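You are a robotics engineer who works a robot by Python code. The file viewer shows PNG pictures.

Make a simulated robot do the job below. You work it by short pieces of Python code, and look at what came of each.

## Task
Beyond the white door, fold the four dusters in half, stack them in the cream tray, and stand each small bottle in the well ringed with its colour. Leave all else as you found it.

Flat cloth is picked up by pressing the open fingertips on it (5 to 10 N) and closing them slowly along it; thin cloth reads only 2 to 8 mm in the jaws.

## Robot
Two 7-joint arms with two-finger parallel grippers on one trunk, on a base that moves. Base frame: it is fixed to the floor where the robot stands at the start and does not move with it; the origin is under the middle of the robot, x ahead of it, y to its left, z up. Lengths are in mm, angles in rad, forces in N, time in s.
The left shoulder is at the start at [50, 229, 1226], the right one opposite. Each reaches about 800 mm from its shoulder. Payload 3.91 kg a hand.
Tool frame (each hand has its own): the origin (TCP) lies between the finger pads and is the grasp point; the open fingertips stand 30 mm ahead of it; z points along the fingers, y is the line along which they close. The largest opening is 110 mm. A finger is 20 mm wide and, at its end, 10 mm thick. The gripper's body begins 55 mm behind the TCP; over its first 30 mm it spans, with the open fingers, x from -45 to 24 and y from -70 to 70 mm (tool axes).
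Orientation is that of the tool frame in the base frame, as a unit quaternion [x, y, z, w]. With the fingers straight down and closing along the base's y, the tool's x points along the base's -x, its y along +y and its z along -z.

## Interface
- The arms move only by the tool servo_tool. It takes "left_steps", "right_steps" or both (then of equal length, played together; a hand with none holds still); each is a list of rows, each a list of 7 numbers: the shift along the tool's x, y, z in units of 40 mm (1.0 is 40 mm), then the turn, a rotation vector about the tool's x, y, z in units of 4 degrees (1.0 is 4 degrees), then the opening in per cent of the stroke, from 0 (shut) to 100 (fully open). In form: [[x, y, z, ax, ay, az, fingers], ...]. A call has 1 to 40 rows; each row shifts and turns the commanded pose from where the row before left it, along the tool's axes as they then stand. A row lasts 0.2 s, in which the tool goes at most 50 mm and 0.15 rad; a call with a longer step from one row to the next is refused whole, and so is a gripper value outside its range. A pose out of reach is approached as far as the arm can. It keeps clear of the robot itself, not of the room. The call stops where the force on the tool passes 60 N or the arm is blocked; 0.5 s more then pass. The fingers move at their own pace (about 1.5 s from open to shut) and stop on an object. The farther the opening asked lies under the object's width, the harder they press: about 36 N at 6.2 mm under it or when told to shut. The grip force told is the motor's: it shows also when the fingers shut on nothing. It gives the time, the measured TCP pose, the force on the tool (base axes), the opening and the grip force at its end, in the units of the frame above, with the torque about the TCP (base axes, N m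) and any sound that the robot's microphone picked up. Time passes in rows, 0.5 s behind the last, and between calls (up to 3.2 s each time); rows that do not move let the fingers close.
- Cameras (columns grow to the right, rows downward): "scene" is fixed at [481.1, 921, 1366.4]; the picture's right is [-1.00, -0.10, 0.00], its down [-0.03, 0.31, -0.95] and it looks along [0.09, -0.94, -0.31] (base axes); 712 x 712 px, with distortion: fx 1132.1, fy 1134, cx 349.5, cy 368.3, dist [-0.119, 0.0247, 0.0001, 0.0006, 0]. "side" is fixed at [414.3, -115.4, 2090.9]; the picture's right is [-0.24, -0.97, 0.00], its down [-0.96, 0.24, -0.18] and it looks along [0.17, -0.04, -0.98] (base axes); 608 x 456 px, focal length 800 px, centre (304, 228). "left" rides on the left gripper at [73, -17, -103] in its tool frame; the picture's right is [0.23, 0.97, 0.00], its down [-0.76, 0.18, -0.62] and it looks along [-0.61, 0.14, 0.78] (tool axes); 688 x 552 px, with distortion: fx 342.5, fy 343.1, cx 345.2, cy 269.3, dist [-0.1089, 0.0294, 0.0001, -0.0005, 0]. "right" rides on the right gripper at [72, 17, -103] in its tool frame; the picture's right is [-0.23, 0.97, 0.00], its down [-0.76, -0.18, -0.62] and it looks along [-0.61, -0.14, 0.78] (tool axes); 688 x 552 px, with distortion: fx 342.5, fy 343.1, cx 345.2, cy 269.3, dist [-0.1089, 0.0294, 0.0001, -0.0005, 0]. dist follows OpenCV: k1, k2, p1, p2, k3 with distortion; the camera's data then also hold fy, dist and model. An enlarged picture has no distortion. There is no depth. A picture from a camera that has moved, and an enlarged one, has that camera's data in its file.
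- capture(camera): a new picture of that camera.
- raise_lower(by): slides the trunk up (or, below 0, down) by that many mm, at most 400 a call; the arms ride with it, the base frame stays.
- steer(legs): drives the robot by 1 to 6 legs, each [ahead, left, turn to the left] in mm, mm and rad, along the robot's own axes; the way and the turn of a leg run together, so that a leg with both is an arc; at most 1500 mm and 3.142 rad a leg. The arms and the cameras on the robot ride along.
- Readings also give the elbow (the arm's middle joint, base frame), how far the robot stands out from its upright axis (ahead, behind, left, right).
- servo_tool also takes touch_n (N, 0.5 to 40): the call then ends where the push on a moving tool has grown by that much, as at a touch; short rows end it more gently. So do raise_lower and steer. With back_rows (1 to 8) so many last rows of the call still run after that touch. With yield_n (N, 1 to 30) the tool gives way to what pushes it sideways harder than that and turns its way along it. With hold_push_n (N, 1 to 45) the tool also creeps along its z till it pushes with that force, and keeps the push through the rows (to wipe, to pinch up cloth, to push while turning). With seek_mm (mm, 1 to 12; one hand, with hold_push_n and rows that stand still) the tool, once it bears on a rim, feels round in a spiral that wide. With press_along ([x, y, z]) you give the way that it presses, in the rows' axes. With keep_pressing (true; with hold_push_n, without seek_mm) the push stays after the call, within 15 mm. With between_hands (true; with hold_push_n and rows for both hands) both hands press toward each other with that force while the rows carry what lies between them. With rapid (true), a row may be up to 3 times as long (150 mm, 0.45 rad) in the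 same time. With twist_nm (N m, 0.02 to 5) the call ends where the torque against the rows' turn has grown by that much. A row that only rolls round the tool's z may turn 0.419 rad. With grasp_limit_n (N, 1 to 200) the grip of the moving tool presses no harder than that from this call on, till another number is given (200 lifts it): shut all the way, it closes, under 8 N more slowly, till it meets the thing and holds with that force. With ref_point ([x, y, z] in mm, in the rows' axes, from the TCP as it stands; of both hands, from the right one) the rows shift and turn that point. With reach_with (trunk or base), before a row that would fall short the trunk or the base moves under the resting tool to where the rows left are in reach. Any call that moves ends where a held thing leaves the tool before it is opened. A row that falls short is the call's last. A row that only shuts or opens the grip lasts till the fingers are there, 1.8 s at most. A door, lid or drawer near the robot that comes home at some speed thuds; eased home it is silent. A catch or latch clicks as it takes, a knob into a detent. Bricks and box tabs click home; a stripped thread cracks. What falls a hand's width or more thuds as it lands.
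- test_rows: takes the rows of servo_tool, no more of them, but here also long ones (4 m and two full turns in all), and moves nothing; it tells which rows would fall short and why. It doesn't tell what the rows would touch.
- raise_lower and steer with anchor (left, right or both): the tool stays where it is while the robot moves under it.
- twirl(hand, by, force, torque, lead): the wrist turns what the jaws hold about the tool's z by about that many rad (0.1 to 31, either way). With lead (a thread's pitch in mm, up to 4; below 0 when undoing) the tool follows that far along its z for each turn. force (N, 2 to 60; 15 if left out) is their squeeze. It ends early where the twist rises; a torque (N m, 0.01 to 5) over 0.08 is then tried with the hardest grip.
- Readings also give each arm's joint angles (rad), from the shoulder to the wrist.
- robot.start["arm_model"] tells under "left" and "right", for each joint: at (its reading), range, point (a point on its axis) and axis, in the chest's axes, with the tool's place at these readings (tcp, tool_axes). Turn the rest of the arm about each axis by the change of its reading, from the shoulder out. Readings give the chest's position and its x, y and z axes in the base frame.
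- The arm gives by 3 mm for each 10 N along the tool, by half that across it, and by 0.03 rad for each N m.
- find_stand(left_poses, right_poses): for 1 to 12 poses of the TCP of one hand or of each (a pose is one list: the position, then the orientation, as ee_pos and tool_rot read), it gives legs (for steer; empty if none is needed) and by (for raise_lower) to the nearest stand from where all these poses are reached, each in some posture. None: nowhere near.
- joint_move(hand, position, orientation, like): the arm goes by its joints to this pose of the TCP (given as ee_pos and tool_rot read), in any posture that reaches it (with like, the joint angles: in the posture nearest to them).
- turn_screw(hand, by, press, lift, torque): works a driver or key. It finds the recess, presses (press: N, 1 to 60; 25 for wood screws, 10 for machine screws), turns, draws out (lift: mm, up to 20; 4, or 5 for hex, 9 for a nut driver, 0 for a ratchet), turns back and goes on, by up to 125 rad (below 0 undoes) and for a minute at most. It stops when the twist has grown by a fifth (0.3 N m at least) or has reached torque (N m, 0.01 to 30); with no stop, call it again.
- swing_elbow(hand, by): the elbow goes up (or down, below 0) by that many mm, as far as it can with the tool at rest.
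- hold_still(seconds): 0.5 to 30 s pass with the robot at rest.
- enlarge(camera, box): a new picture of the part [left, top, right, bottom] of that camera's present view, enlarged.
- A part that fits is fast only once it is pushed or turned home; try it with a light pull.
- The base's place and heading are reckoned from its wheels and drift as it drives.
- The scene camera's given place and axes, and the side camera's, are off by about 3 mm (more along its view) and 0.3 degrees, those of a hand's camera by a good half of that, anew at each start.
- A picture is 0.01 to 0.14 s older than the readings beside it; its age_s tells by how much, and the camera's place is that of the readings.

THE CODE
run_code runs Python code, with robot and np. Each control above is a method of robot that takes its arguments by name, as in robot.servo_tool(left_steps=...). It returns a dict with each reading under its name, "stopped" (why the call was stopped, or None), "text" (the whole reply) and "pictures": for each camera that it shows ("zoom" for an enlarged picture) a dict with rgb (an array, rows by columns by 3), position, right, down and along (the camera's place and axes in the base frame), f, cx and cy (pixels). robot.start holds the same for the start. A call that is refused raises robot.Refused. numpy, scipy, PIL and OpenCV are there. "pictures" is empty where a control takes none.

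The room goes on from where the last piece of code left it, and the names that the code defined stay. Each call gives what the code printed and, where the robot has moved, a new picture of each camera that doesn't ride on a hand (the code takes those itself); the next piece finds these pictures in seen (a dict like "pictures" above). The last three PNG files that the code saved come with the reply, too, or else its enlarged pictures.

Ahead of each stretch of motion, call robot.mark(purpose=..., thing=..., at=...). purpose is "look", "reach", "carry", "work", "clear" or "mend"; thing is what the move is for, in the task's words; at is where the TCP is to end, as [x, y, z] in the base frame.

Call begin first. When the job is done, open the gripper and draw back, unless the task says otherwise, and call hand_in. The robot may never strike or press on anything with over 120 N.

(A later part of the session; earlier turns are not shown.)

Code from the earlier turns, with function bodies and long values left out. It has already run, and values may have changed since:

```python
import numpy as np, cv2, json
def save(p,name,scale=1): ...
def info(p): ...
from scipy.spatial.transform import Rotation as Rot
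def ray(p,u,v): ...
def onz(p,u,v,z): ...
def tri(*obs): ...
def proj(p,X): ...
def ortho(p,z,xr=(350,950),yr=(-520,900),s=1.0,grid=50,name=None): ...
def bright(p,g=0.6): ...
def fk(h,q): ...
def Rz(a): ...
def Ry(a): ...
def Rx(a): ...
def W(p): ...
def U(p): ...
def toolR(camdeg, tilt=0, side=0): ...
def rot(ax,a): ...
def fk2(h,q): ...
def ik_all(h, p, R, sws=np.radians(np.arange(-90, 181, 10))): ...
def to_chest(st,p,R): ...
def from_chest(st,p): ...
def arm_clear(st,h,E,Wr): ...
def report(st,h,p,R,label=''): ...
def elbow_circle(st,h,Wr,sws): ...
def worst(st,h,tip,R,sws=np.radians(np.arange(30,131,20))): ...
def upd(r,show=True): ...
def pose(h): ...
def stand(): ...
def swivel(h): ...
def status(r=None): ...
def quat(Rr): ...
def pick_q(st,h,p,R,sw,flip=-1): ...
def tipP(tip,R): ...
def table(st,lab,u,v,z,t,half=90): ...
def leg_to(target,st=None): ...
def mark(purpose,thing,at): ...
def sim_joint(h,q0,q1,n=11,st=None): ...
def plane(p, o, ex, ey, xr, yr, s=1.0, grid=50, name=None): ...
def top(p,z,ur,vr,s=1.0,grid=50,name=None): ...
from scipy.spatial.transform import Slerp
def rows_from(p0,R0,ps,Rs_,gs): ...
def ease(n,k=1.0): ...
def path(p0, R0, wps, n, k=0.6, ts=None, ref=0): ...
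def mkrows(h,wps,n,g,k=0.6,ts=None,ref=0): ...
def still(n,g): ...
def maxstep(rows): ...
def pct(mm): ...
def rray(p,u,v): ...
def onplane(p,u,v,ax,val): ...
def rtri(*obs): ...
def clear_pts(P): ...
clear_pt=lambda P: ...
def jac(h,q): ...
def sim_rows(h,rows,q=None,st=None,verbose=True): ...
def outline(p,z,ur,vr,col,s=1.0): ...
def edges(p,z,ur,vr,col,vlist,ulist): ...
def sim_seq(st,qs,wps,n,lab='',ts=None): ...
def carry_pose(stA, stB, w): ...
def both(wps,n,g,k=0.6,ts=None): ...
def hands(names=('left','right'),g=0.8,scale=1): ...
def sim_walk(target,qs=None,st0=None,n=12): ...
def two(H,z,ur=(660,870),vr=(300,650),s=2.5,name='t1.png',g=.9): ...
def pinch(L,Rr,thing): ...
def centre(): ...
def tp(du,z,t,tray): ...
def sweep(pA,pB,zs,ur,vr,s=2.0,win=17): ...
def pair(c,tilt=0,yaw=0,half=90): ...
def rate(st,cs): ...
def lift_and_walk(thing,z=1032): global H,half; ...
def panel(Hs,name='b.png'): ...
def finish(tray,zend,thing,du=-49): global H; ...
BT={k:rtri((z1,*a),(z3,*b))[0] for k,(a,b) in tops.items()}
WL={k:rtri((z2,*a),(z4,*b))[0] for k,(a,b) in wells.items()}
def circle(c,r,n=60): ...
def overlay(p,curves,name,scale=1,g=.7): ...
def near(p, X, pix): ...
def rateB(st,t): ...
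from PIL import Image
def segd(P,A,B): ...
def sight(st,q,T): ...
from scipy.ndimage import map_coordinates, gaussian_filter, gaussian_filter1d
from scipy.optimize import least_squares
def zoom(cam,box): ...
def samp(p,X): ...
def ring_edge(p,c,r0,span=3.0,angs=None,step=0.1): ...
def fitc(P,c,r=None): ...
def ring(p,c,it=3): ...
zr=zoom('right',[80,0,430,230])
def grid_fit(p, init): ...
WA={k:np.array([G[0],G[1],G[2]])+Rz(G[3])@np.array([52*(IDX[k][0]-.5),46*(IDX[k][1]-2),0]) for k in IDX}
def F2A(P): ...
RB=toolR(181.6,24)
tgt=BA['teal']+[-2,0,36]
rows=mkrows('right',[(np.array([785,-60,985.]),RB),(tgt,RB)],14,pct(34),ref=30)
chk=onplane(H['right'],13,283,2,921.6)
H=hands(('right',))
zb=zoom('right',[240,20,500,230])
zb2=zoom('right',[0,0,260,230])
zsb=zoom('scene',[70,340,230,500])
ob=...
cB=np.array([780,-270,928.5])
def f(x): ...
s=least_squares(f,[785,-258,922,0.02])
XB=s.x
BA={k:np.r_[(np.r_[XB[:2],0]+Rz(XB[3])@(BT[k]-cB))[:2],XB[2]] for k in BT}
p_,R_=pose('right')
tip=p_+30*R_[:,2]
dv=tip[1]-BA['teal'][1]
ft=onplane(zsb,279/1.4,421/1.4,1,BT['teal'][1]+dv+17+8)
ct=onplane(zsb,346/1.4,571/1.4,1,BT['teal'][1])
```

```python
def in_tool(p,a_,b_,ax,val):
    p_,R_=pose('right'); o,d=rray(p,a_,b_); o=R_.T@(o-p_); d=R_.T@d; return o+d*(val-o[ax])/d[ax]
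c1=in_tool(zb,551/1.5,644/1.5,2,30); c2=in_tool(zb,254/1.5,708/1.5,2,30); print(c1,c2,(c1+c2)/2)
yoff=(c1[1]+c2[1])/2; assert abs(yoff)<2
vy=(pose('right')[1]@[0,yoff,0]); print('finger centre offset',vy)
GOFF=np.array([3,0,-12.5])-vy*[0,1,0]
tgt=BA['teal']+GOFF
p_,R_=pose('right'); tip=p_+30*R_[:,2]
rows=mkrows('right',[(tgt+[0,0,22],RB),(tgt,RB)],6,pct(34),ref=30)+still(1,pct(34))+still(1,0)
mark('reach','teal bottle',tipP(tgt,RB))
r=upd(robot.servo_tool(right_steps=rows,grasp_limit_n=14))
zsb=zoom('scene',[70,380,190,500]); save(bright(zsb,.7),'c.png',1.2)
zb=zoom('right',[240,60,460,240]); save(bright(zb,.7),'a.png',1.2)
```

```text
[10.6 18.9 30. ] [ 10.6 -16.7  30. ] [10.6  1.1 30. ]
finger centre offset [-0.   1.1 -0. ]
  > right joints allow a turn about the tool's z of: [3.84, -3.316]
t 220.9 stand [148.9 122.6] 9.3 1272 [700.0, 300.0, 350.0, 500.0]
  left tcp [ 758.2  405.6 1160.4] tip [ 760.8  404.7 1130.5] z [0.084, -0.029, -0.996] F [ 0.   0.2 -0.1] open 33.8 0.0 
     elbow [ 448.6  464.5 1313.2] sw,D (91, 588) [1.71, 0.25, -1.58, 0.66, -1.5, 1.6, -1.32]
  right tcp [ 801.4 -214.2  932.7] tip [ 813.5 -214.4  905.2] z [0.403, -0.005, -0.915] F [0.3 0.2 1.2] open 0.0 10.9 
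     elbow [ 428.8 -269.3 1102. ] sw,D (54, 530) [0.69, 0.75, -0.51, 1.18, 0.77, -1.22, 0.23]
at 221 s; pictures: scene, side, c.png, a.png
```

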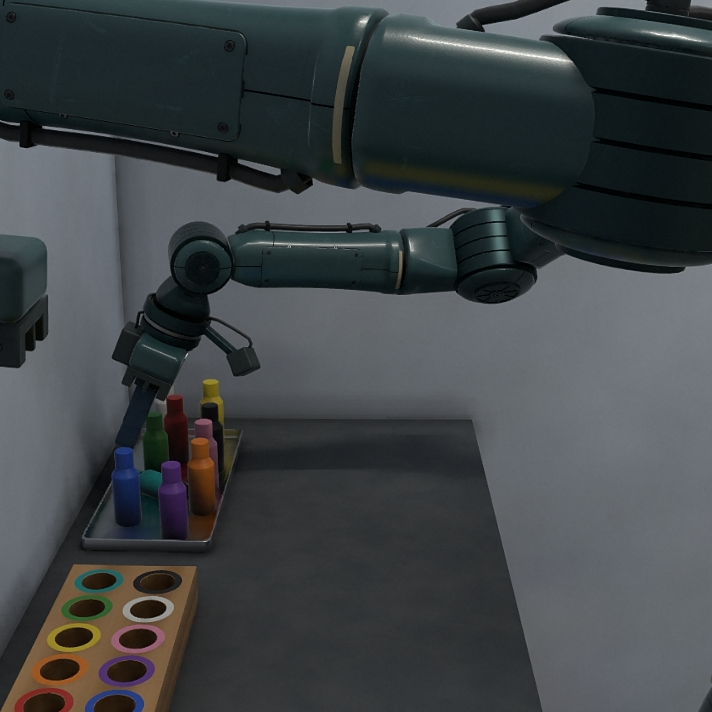

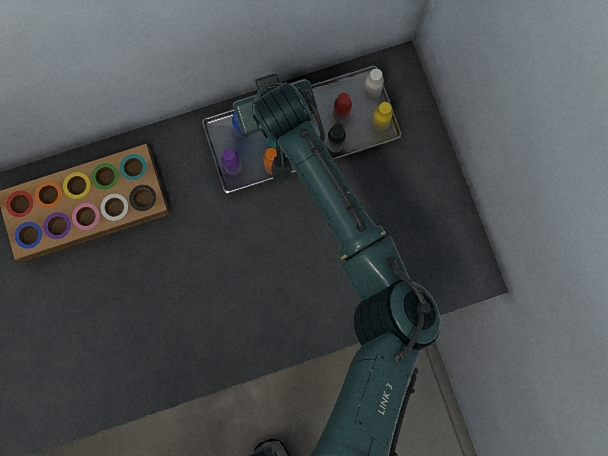

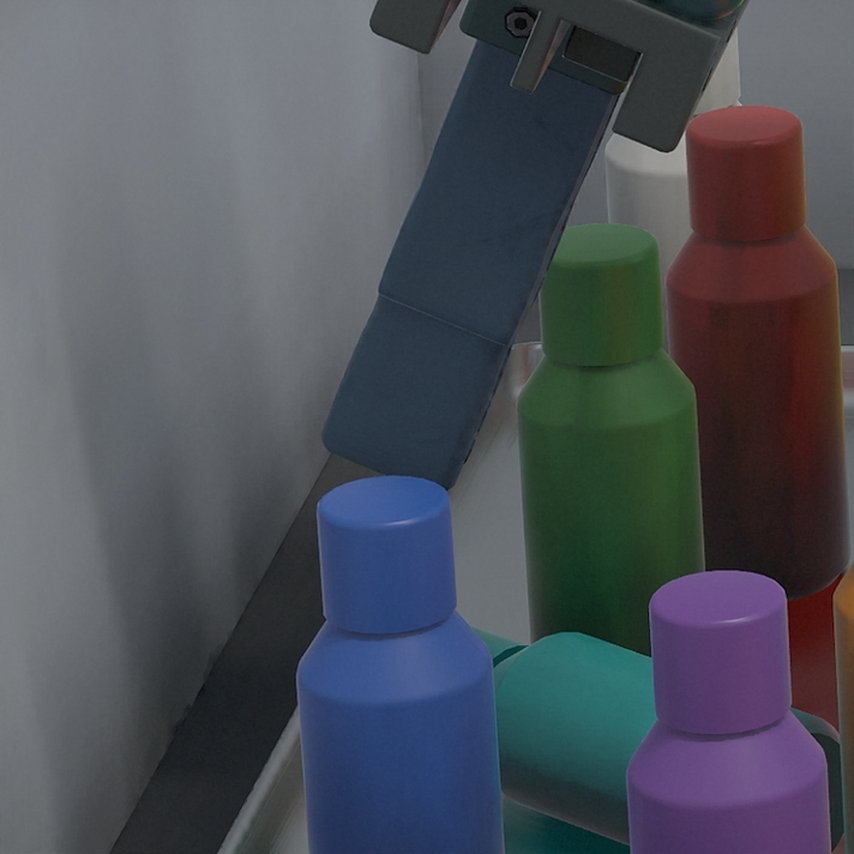

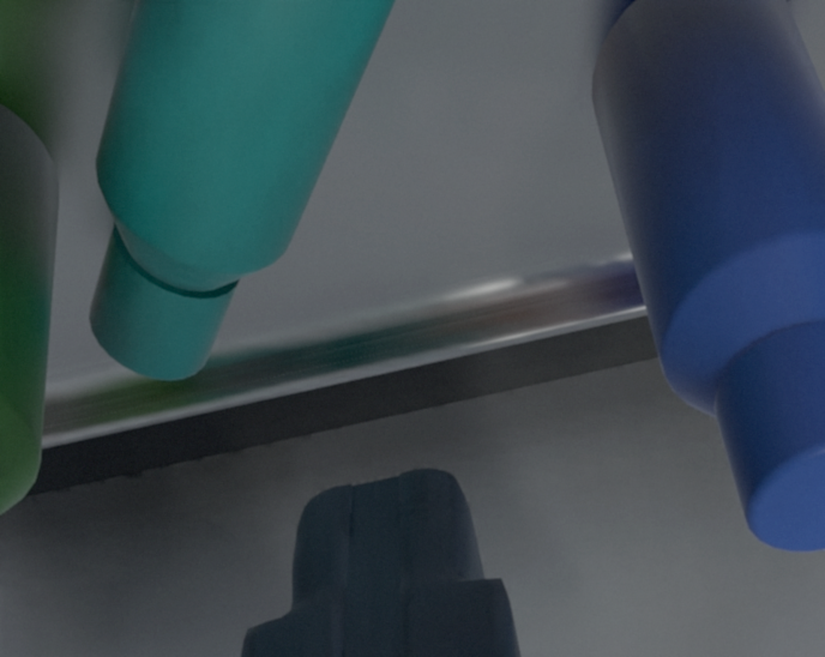

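```python
print(r['text'])
for a_,b_ in[(323,445),(452,492),(385,470),(378,292),(503,345)]: print('finger',onplane(zsb,a_/1.2,b_/1.2,1,BT['teal'][1]+9))
H=hands(('right',),scale=1.5)
zs2=zoom('scene',[95,430,215,550]); save(bright(zs2,.6),'b.png',1.2)
top(bright(H['right'],.7),854,(700,870),(-320,-110),s=4,grid=20,name='t1.png')
```

```text
time_s: 220.9
left_ee_pos: [723.4, 464.9, 1160.4]
left_tool_rot: [0.735, -0.676, 0.039, -0.021]
left_wrist_force: [0.0, 0.2, -0.1]
left_mean force: [-0.1, 0.16, -0.12]
left_torque: [-0.02, 0.0, 0.01]
left_opening: 33.8
left_gripper_force: 0.0
left_joint angles: [1.707, 0.253, -1.583, 0.663, -1.499, 1.599, -1.321]
left_elbow: [410.0, 498.9, 1313.2]
right_ee_pos: [816.0, -149.5, 932.7]
right_tool_rot: [-0.051, 0.977, 0.003, 0.206]
right_wrist_force: [0.3, 0.2, 1.2]
right_mean force: [0.14, 0.19, 1.13]
right_torque: [-0.02, 0.09, -0.03]
right_opening: 0.0
right_gripper_force: 10.9
right_joint angles: [0.686, 0.749, -0.511, 1.18, 0.773, -1.223, 0.23]
right_elbow: [449.0, -234.2, 1102.0]
right joints allow a turn about the tool's z of: [3.84, -3.316]
trunk travel left (down, up): [-492.0, 11.0]
robot x, y, heading: [138.4, 131.1, 0.243]
stands out: [700.0, 300.0, 350.0, 500.0]
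chest position: [138.6, 134.1, 1272.3]
chest axes: [[0.9697, 0.2444, 0.0], [-0.2444, 0.9697, 0.0], [0.0, 0.0, 1.0]]
finger [ 819.  -216.9  919.7]
finger [ 800.  -216.9  912.2]
finger [ 809.9 -216.9  915.7]
finger [ 809.1 -216.9  944.3]
finger [ 791.  -216.9  936. ]
at 221 s; pictures: right.png, b.png, t1.png
```

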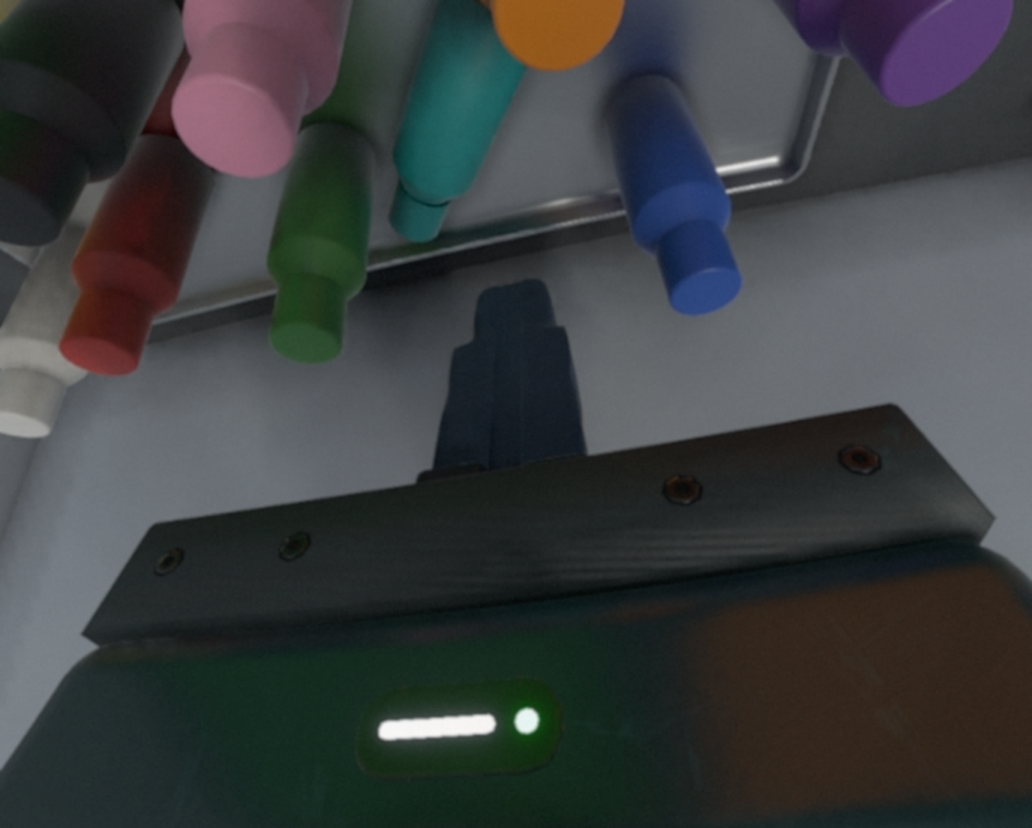

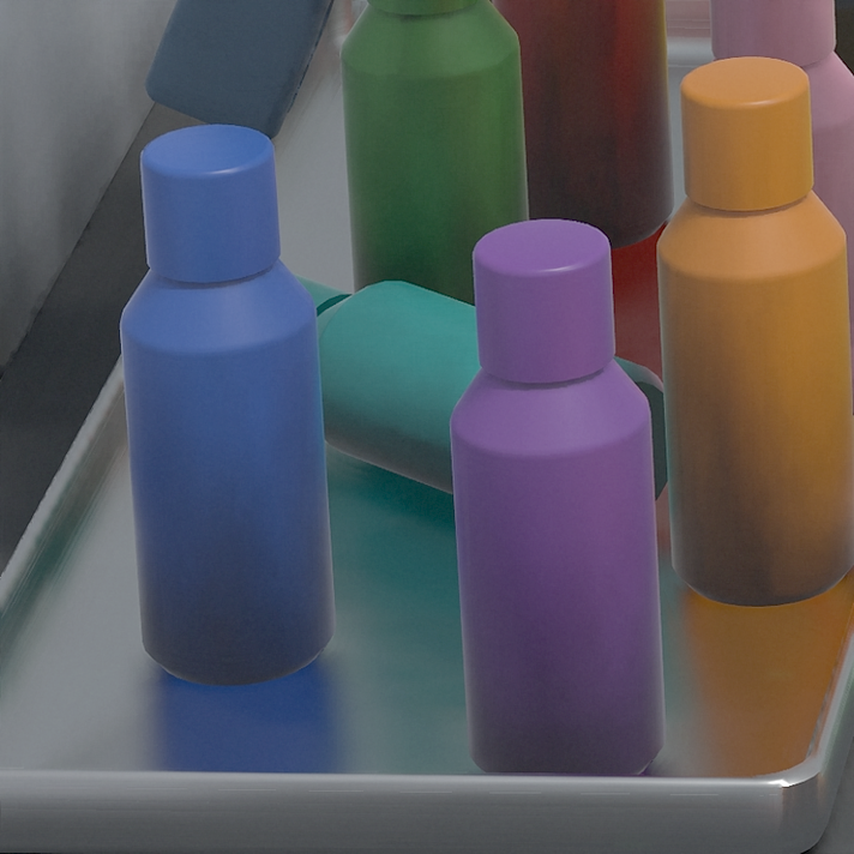

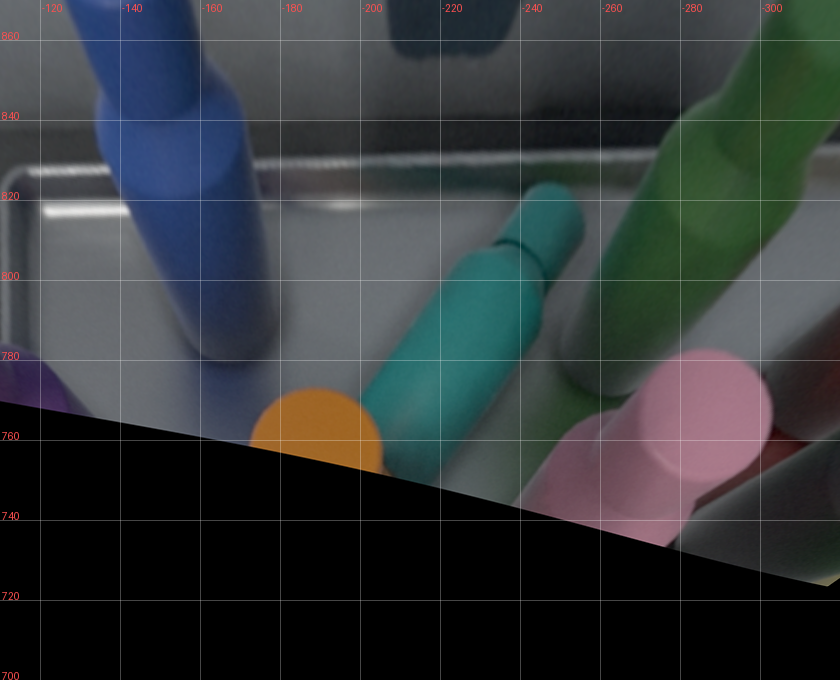

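```python
I=overlay(zr,[(circle(WA[k]-[0,0,d],15.3,50),col) for k in('blue','pink','white') for d,col in((20,'red'),(25,'lime'),(30,'cyan'))],None,scale=3,g=.45)
I.crop((500,450,1950,1150)).save('a.png')
I=Image.fromarray(bright(zr,.45)['rgb']).resize((688*3,548*3),Image.BICUBIC); I.crop((500,450,1950,1150)).save('b.png')
Hh=H['right']
overlay(Hh,[(circle(BA[k],9.5,30),'white') for k in BA if k!='teal']+[(circle(BA[k]-[0,0,24],14,30),'yellow') for k in BA if k!='teal'],'right.png',scale=1.6)
```

```text
at 221 s; pictures: a.png, b.png, right.png
```

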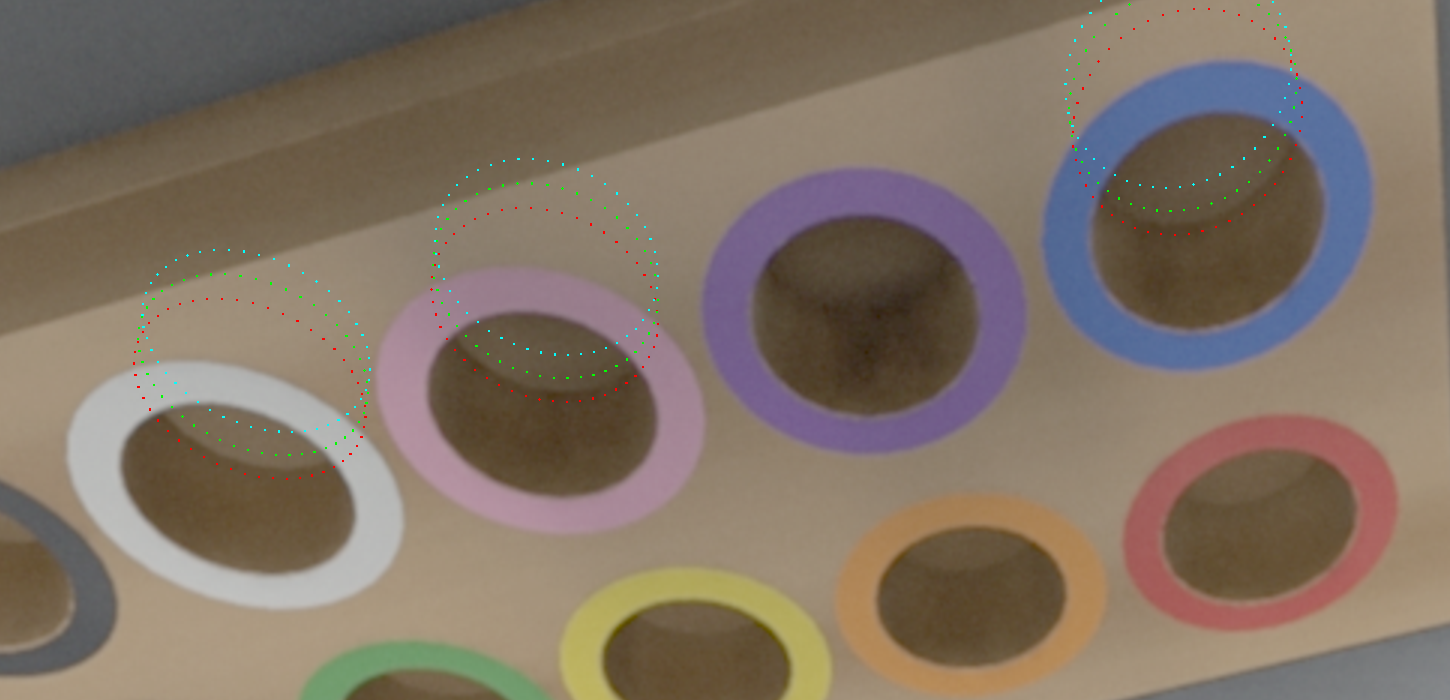

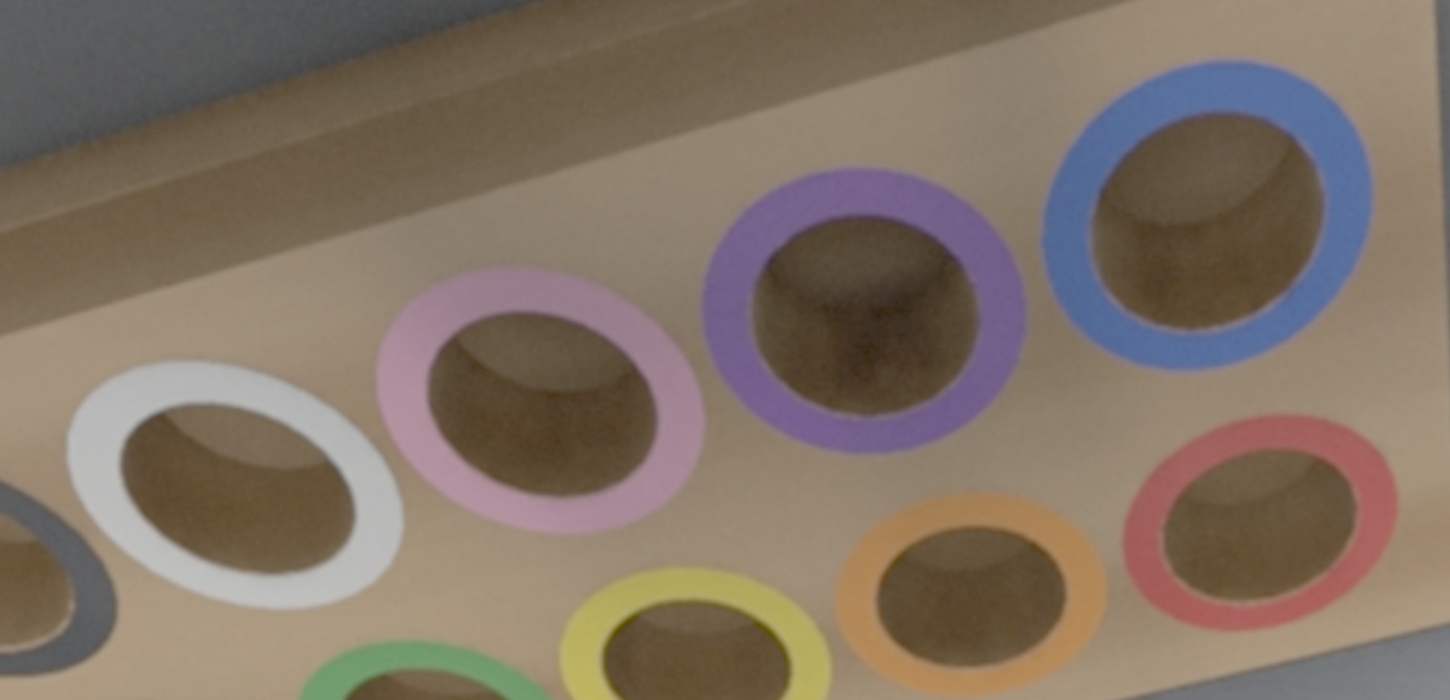

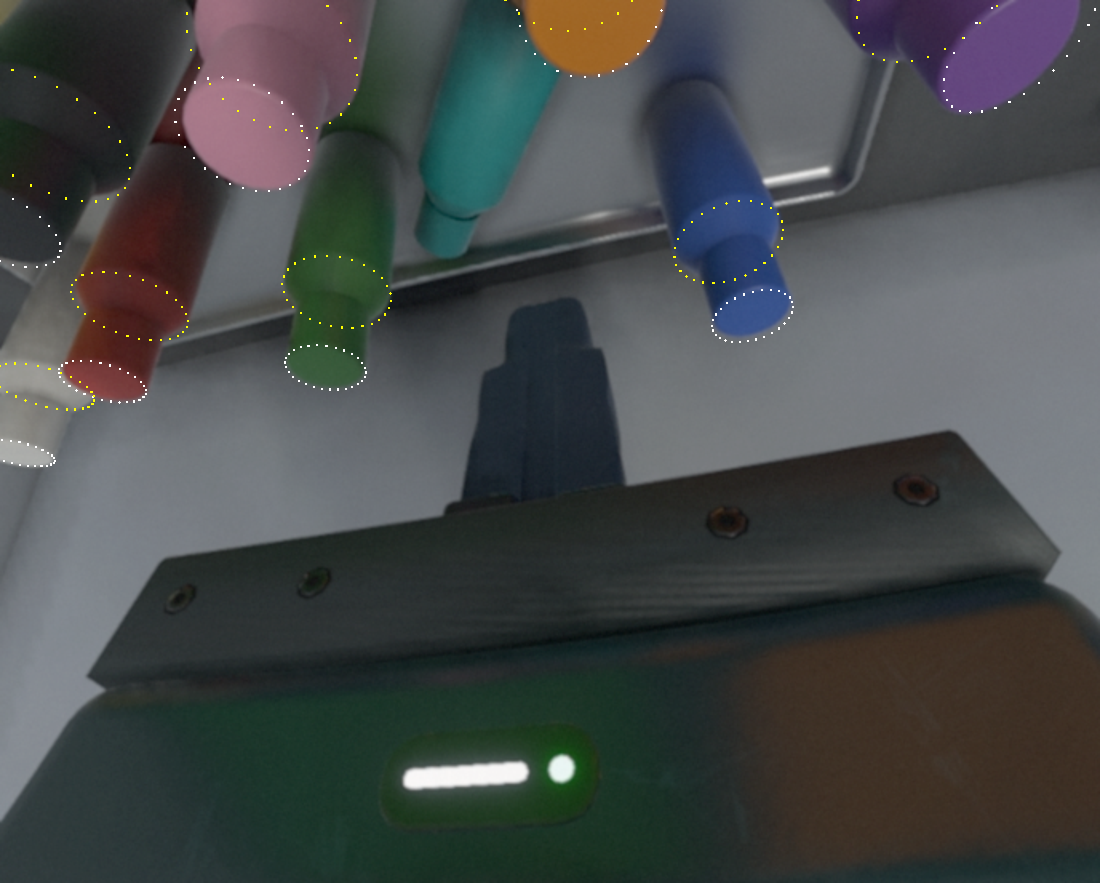

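```python
def tipnow(h='right'):
    p_,R_=pose(h); return p_+30*R_[:,2]
def tips_of(rows,h='right'):
    p,R=pose(h); out=[]
    for row in rows:
        p=p+R@(np.array(row[:3])*40); R=R@Rot.from_rotvec(np.radians(4*np.array(row[3:6]))).as_matrix(); out.append((p+30*R[:,2],R))
    return out
GO=np.array([4.5,-0.8,-41.])
t0=tipnow(); tgt=BA['green']+GO+[0,0,1]
wps=[(t0+[-1,-1,22],RB),((t0+tgt)/2*[1,1,0]+[0,0,938],RB),(np.r_[tgt[:2],926],RB),(tgt,RB)]
g=[0,0,pct(20)]+[pct(42)]*10
rows=mkrows('right',wps,13,g,ref=30,ts=[0,.15,.36,.6,1],k=.5)
for (t,_),gg in zip(tips_of(rows),g): print(t,round(gg))
sim_rows('right',rows)
mark('reach','green bottle',tipP(tgt,RB))
r=upd(robot.servo_tool(right_steps=rows))
zsb=zoom('scene',[95,380,215,500]); save(bright(zsb,.7),'c.png',1.2)
zb=zoom('right',[230,100,470,300]); save(bright(zb,.7),'a.png',1.2)
```

```text
[ 813.4 -214.5  913.7] 0
[ 813.  -214.9  923. ] 0
[ 811.9 -216.9  929.8] 18
[ 808.9 -227.4  935.3] 38
[ 805. -241.  938.] 38
[ 800.8 -254.3  935.5] 38
[ 797.  -266.   929.6] 38
[ 796.2 -268.2  922.8] 38
[ 796.2 -268.2  914.4] 38
[ 796.2 -268.2  904.7] 38
[ 796.2 -268.2  894.8] 38
[ 796.2 -268.2  885.6] 38
[ 796.2 -268.2  878.2] 38
sim right [0.59, 0.82, -0.46, 1.13, 0.86, -1.12, 0.11] E [ 406.1 -290.7 1101.5] min clear 76 min margin 0.73 D 537
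  > right joints allow a turn about the tool's z of: [4.189, -3.142]
t 224.0 stand [149.  122.6] 9.3 1271 [700.0, 300.0, 340.0, 550.0]
  left tcp [ 758.2  405.6 1160.4] tip [ 760.8  404.7 1130.5] z [0.084, -0.029, -0.996] F [ 0.   0.3 -0.1] open 33.8 0.2 
     elbow [ 448.3  463.7 1312.9] sw,D (91, 588) [1.71, 0.25, -1.58, 0.66, -1.5, 1.6, -1.32]
  right tcp [ 784.4 -268.4  905.2] tip [ 796.7 -268.3  877.9] z [0.411, 0.006, -0.912] F [0.6 0.4 0.6] open 41.8 0.1 
     elbow [ 406.9 -292.4 1103. ] sw,D (59, 537) [0.6, 0.83, -0.48, 1.13, 0.88, -1.11, 0.11]
at 224 s; pictures: scene, side, c.png, a.png
```

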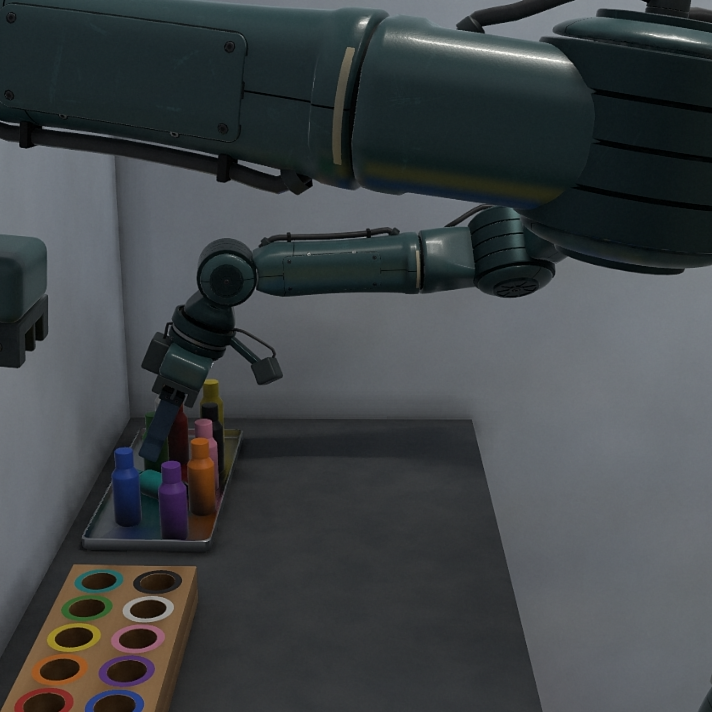

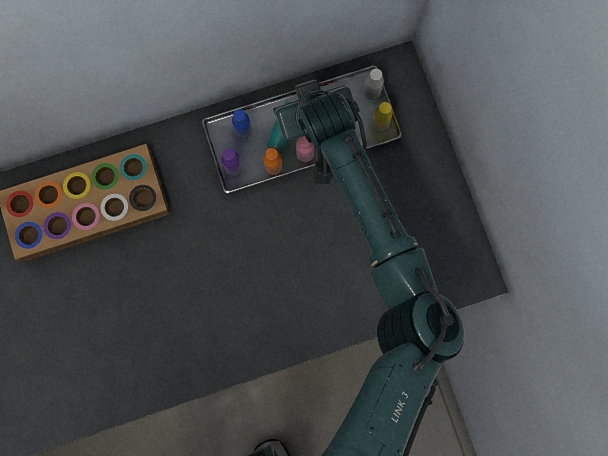

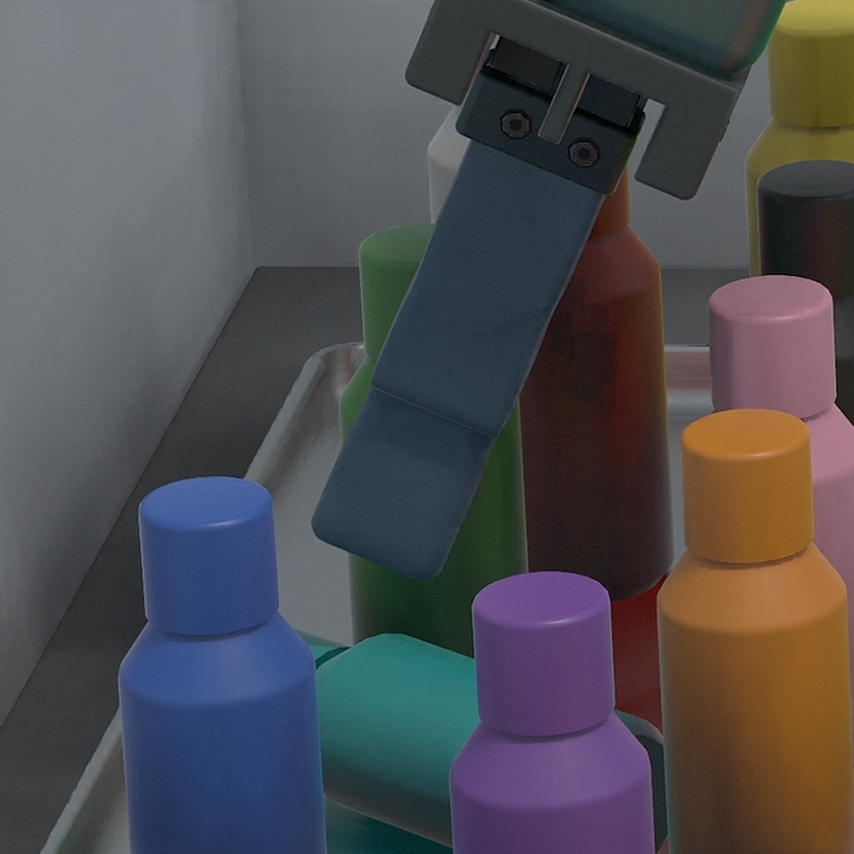

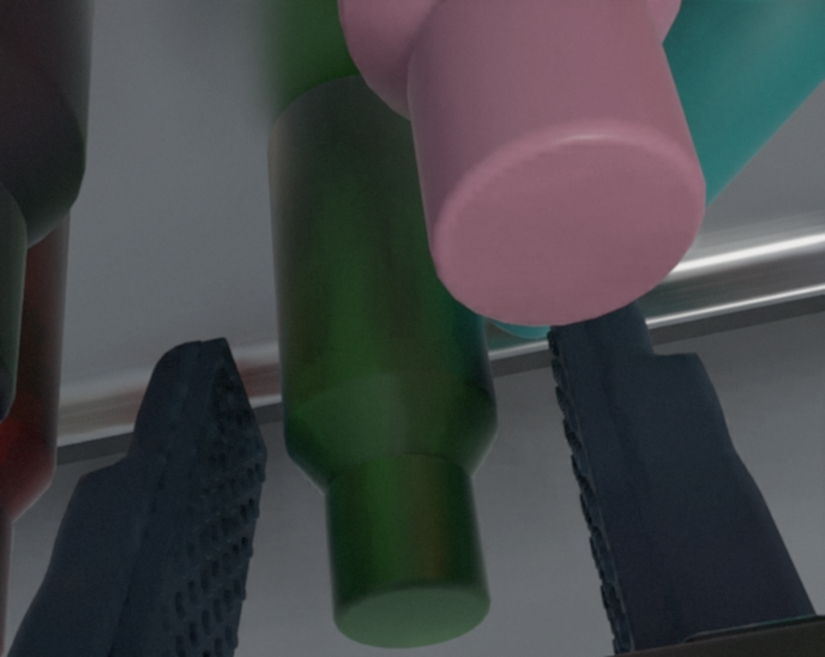

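```python
LB=77.5
def sil(p,base,hs,r,ax=(0,0,1),span=3.0,step=0.1):
    # sideways offsets of the two outline edges from the model, at heights hs along the axis
    o=U(p['position']); ax=np.array(ax,float); C=np.array(base)+np.array(hs,float)[:,None]*ax
    w=C-o; w=w-(w@ax)[:,None]*ax; dist=np.linalg.norm(w,axis=1); w/=dist[:,None]; n=np.cross(ax,w)   # n: to the left seen from the camera
    s=np.arange(-span,span+1e-6,step); out=[]
    for sg in(1,-1):
        a=(r/dist)[:,None]; m=sg*n*np.sqrt(1-a*a)-w*a
        S=samp(p,C[:,None,:]+(r+s)[None,:,None]*m[:,None,:])
        S=gaussian_filter1d(np.sqrt(S),1,axis=0,mode='nearest')
        Gd=np.linalg.norm(gaussian_filter1d(S,2.5,axis=1,order=1,mode='nearest'),axis=2)
        ok=np.isfinite(Gd).all(1); e=s[np.nan_to_num(Gd).argmax(1)]; e[~ok]=np.nan; out.append(e)
    return out[0],out[1],n.mean(0)
def outline(p,base,ax=(0,0,1)):
    o=U(p['position']); ax=np.array(ax,float); w=np.array(base)-o; w-=(w@ax)*ax; d=np.linalg.norm(w); w/=d; n=np.cross(ax,w); cs=[]
    for r,hs in((14,np.arange(2,54,2.)),(9.3,np.arange(62,78,2.))):
        a=r/d
        for sg in(1,-1): cs.append(np.array(base)+hs[:,None]*ax+r*(sg*n*np.sqrt(1-a*a)-w*a))
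    an=np.linspace(0,2*np.pi,48,endpoint=False)[:,None]
    for r,h in((14,0),(14,53.5),(9.3,LB)): cs.append(np.array(base)+h*ax+r*(np.cos(an)*n+np.sin(an)*w))
    return np.vstack(cs)
b0=BA['green']-[0,0,LB]
for hs,r_ in((np.arange(4,52,4),14),(np.arange(64,77,2),9.3)):
    l,rr,n=sil(zb,b0,hs,r_); print(np.round(l,1).tolist(),np.round(rr,1).tolist(),np.round(n,2).tolist())
overlay(zb,[(outline(zb,b0),'white')],'a.png',scale=1.4,g=.55)
c1=in_tool(zb,549/1.2,328/1.2,2,30); c2=in_tool(zb,225/1.2,338/1.2,2,30); print(c1,c2)
print('tip',tipnow(),'bottle',b0)
for a_,b_ in[(312,528),(435,583),(372,555)]: print('finger',onplane(zsb,a_/1.2,b_/1.2,1,BT['green'][1]+30))
print(onplane(zsb,416/1.2,245/1.2,1,BT['green'][1]))
```

```text
[-0.8, -1.0, -1.1, -1.0, -2.8, -2.8, -2.8, -2.8, -1.5, -1.4, -1.4, -1.4] [1.4, 1.3, 1.3, 1.2, 1.2, 1.1, 1.0, 1.0, 0.9, 0.9, 0.9, 0.9] [0.12, 0.99, 0.0]
[-1.2, -1.1, -1.1, -1.1, -1.0, -1.0, -1.0] [0.8, 0.8, 0.8, 0.7, 0.7, 0.7, 0.7] [0.12, 0.99, 0.0]
[ 2.4 22.2 30. ] [ 10.9 -20.6  30. ]
tip [ 796.7 -268.3  877.9] bottle [ 791.7 -267.4  840.7]
finger [ 801.8 -249.   893.1]
finger [ 783.2 -249.   884.1]
finger [ 792.7 -249.   888.7]
[ 789.2 -279.   928.5]
at 224 s; pictures: a.png
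```

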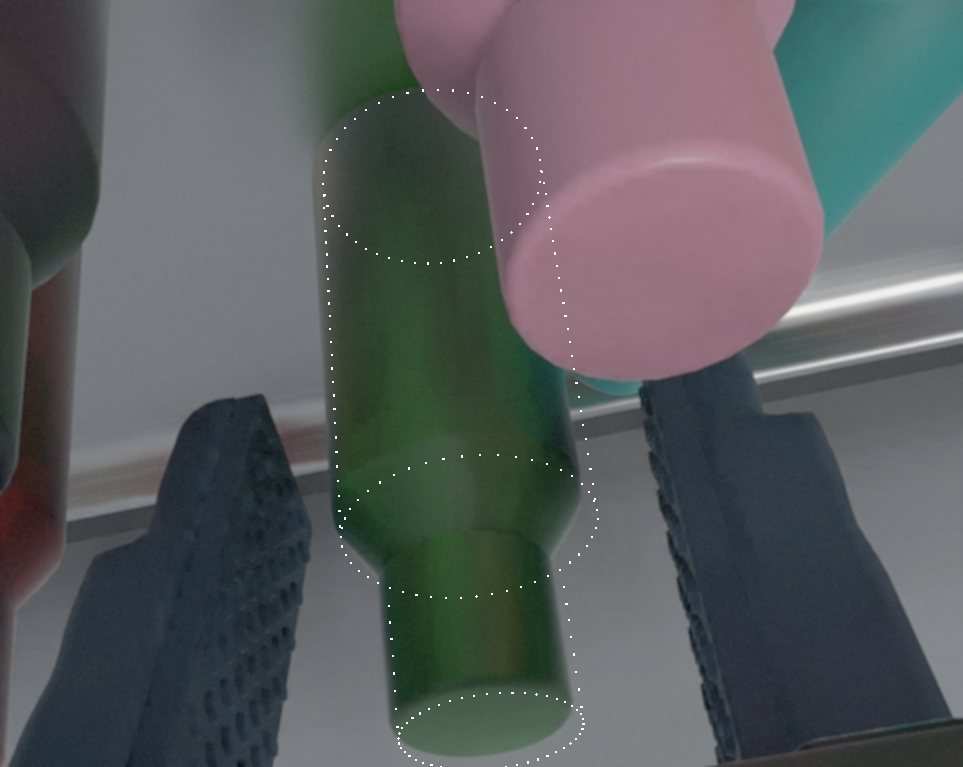

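```python
tgt=tipnow()+[0,-1.2,0]
rows=mkrows('right',[(tgt,pose('right')[1])],3,[pct(38),pct(34),pct(31)],ref=30,k=0)+still(1,pct(20))
mark('reach','green bottle',tipP(tgt,RB))
r=upd(robot.servo_tool(right_steps=rows,grasp_limit_n=14))
zsb=zoom('scene',[95,380,215,500]); save(bright(zsb,.7),'c.png',1.2)
zb=zoom('right',[230,100,470,300]); save(bright(zb,.6),'a.png',1.2)
```

```text
> right joints allow a turn about the tool's z of: [4.189, -3.142]
t 225.3 stand [149.  122.6] 9.3 1271 [700.0, 300.0, 350.0, 550.0]
  left tcp [ 758.2  405.6 1160.4] tip [ 760.8  404.7 1130.5] z [0.084, -0.029, -0.996] F [ 0.   0.2 -0.3] open 33.8 0.0 
     elbow [ 448.3  463.7 1312.9] sw,D (91, 588) [1.71, 0.25, -1.58, 0.66, -1.5, 1.6, -1.32]
  right tcp [ 784.3 -269.2  905.6] tip [ 796.6 -269.1  878.3] z [0.411, 0.006, -0.912] F [0.2 0.3 1. ] open 26.8 12.3 
     elbow [ 406.9 -292.4 1103. ] sw,D (59, 537) [0.6, 0.83, -0.48, 1.13, 0.88, -1.11, 0.11]
at 225 s; pictures: scene, side, c.png, a.png
```

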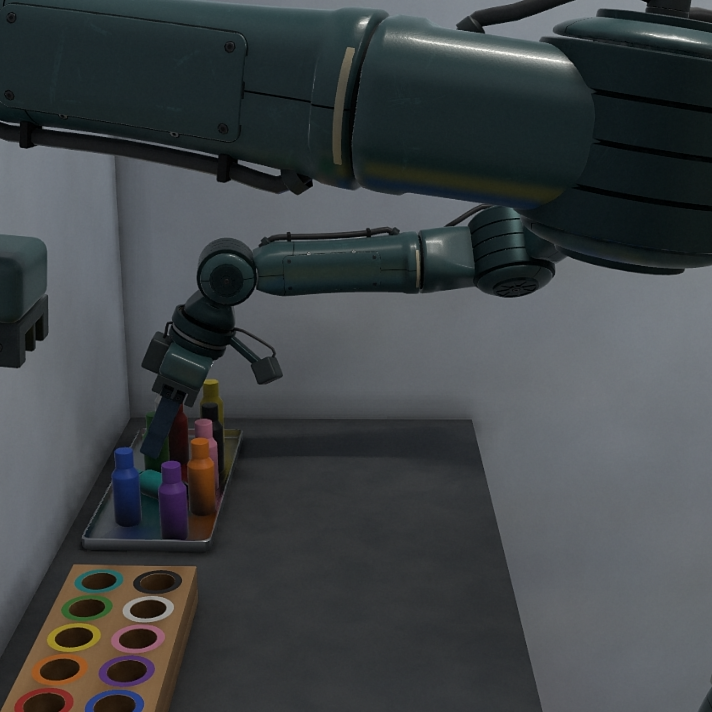

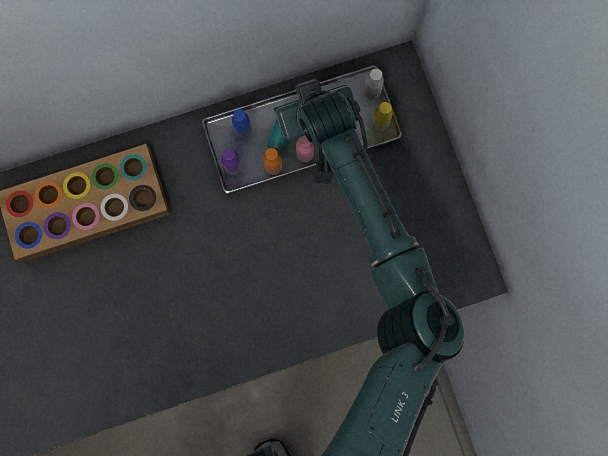

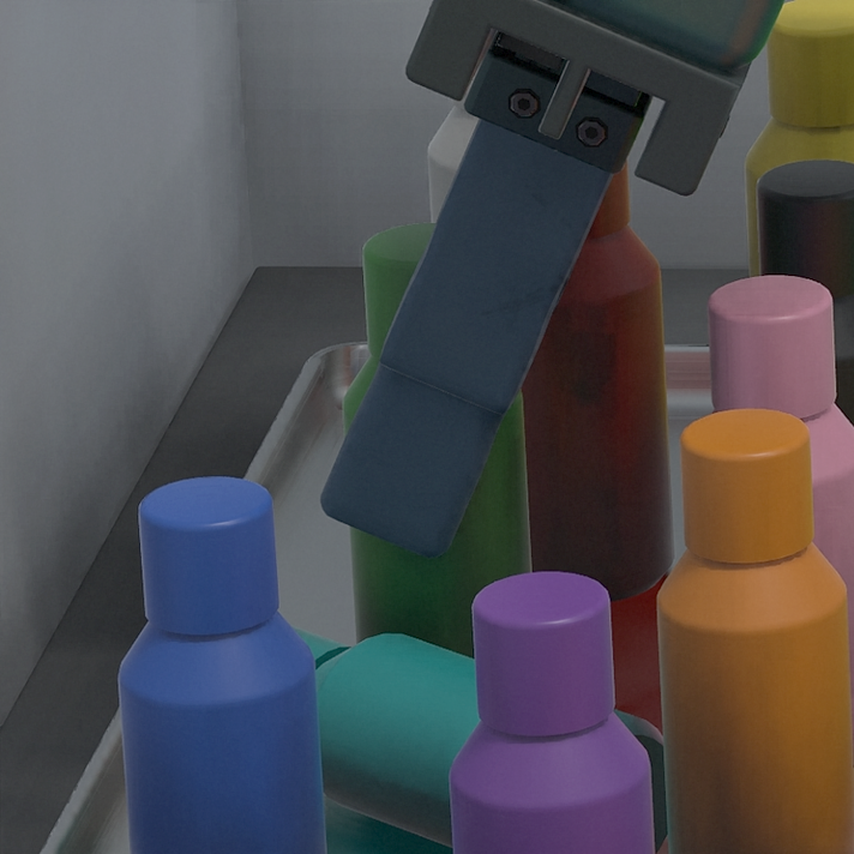

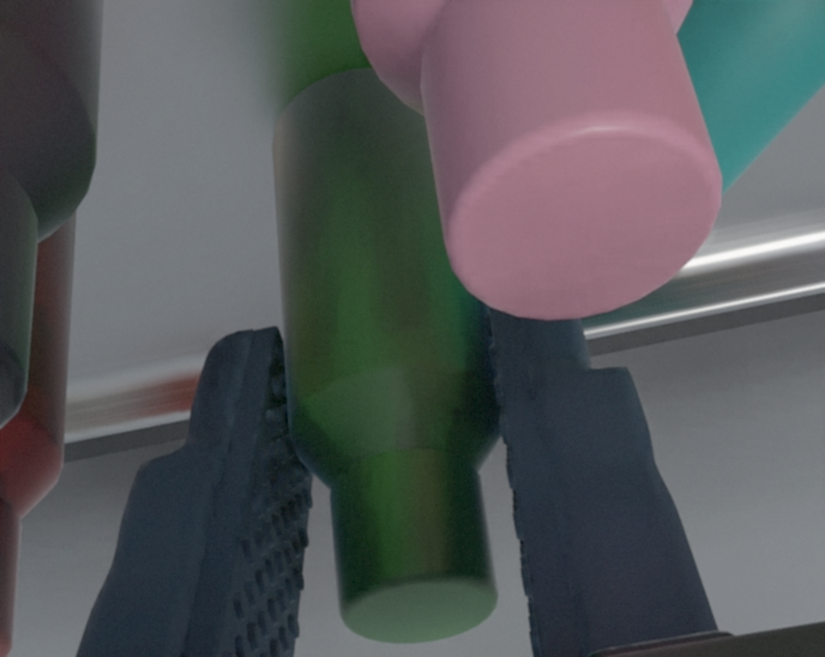

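```python
def arc(A,B,zc,zA,zB,rA=60,rB=60,vmax=42,v0=7,v1=6,acc=9):
    # up from A to zA, over at height zc, down from zB to B; one point for each row
    A=np.array(A,float);B=np.array(B,float); d=(B-A)*[1,1,0]; L=np.linalg.norm(d); d/=L; f=min(1,L/(rA+rB)); rA*=f; rB*=f
    zA=max(zA,A[2]); zB=max(zB,B[2]); t=np.linspace(0,1,60)[:,None]
    a1=np.r_[A[:2],zA];a2=np.r_[A[:2],zc];a3=a2+rA*d; b1=np.r_[B[:2],zB];b2=np.r_[B[:2],zc];b3=b2-rB*d
    P=np.vstack([A+(a1-A)*t,(1-t)**2*a1+2*t*(1-t)*a2+t*t*a3,a3+(b3-a3)*t,(1-t)**2*b3+2*t*(1-t)*b2+t*t*b1,b1+(B-b1)*t])
    s=np.r_[0,np.cumsum(np.linalg.norm(np.diff(P,axis=0),axis=1)+1e-9)]
    v=np.minimum(vmax,np.minimum(np.sqrt(v0**2+2*acc*s),np.sqrt(v1**2+2*acc*(s[-1]-s))))
    for i in(80,220): v=np.minimum(v,np.sqrt(22**2+2*acc*abs(s-s[i])))
    T=np.r_[0,np.cumsum(np.diff(s)/(.5*(v[1:]+v[:-1])))]; n=int(np.ceil(T[-1])); tt=np.arange(1,n+1)/n*T[-1]
    return np.stack([np.interp(tt,T,P[:,j]) for j in range(3)],1)
def rows_tips(T,R1,g,span=(0,1)):
    p0,R0=pose('right'); n=len(T); t=np.clip((np.arange(1,n+1)/n-span[0])/(span[1]-span[0]),0,1); t=3*t*t-2*t**3
    Rs_=Slerp([0,1],Rot.from_matrix([R0,R1]))(t).as_matrix(); gs=[g]*n if np.isscalar(g) else list(g)
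    return rows_from(p0,R0,[x-30*R[:,2] for x,R in zip(T,Rs_)],list(Rs_),gs)
TOPS={k:BA[k].copy() for k in BA if k!='teal'}
def load_clear(T,off,skip):
    T=np.vstack([tipnow(),T]); T=np.vstack([T[i]+(T[i+1]-T[i])*t for i in range(len(T)-1) for t in(0,.25,.5,.75)]); best=(1e9,None)
    for k,c in TOPS.items():
        if k==skip: continue
        b=T+off; dh=np.linalg.norm(b[:,:2]-c[:2],axis=1)-28; dz=b[:,2]-c[2]; m=np.hypot(np.maximum(dh,0),np.maximum(dz,0)).min()
        if m<best[0]: best=(round(m,1),k)
    return best
HOLD=pct(20)
OFF=np.array([-4.5,0.8,-37.5])
tgt=WA['green']+[0,0,10]-OFF
T=arc(tipnow(),tgt,978,945,940); print(len(T),np.round(T).tolist(),load_clear(T,OFF,'green'))
rows=rows_tips(T,RB,HOLD); sim_rows('right',rows); print(maxstep(rows))
assert load_clear(T,OFF,'green')[0]>9
mark('carry','green bottle',tipP(tgt,RB))
r=upd(robot.servo_tool(right_steps=rows))
def views(k):
    S0=robot.capture(camera='scene')['pictures']['scene']; c=proj(S0,W(WL[k]+[0,0,28]))[0]; w=65
    x0=np.clip(c[0]-w,0,712-2*w); y0=np.clip(c[1]-w,0,712-2*w)
    zs_=zoom('scene',[x0,y0,x0+2*w,y0+2*w]); zh=zoom('right',[230,20,450,260]); return zs_,zh
vs,vh=views('green'); save(bright(vs,.6),'a.png',1.2); save(bright(vh,.6),'b.png',1.4)
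```

```text
16 [[797.0, -269.0, 889.0], [797.0, -269.0, 909.0], [797.0, -269.0, 936.0], [797.0, -264.0, 962.0], [796.0, -243.0, 974.0], [796.0, -211.0, 978.0], [796.0, -171.0, 978.0], [795.0, -131.0, 978.0], [795.0, -90.0, 978.0], [794.0, -49.0, 978.0], [794.0, -9.0, 978.0], [794.0, 28.0, 977.0], [793.0, 54.0, 967.0], [793.0, 66.0, 947.0], [793.0, 67.0, 929.0], [793.0, 67.0, 919.0]] (np.float64(22.3), 'blue')
sim right [0.85, 0.3, -0.8, 1.26, 0.46, -1.44, 0.74] E [ 480.1 -133.7 1083.7] min clear 95 min margin 0.44 D 516
(np.float64(40.6), np.float64(0.001))
  > right joints allow a turn about the tool's z of: [2.967, -4.189]
t 228.9 stand [149.1 122.6] 9.3 1272 [700.0, 300.0, 350.0, 380.0]
  left tcp [ 758.3  405.6 1160.3] tip [ 760.9  404.7 1130.4] z [0.084, -0.029, -0.996] F [-0.1  0.1 -0.1] open 33.8 0.0 
     elbow [ 448.3  463.7 1312.9] sw,D (91, 588) [1.71, 0.25, -1.58, 0.66, -1.5, 1.6, -1.32]
  right tcp [782.8  66.2 946.6] tip [795.1  66.2 919.3] z [0.411, 0.002, -0.912] F [0.2 0.4 0.3] open 26.8 12.5 
     elbow [ 480.2 -130.7 1083.1] sw,D (44, 518) [0.85, 0.3, -0.79, 1.25, 0.45, -1.43, 0.74]
at 229 s; pictures: scene, side, a.png, b.png
```

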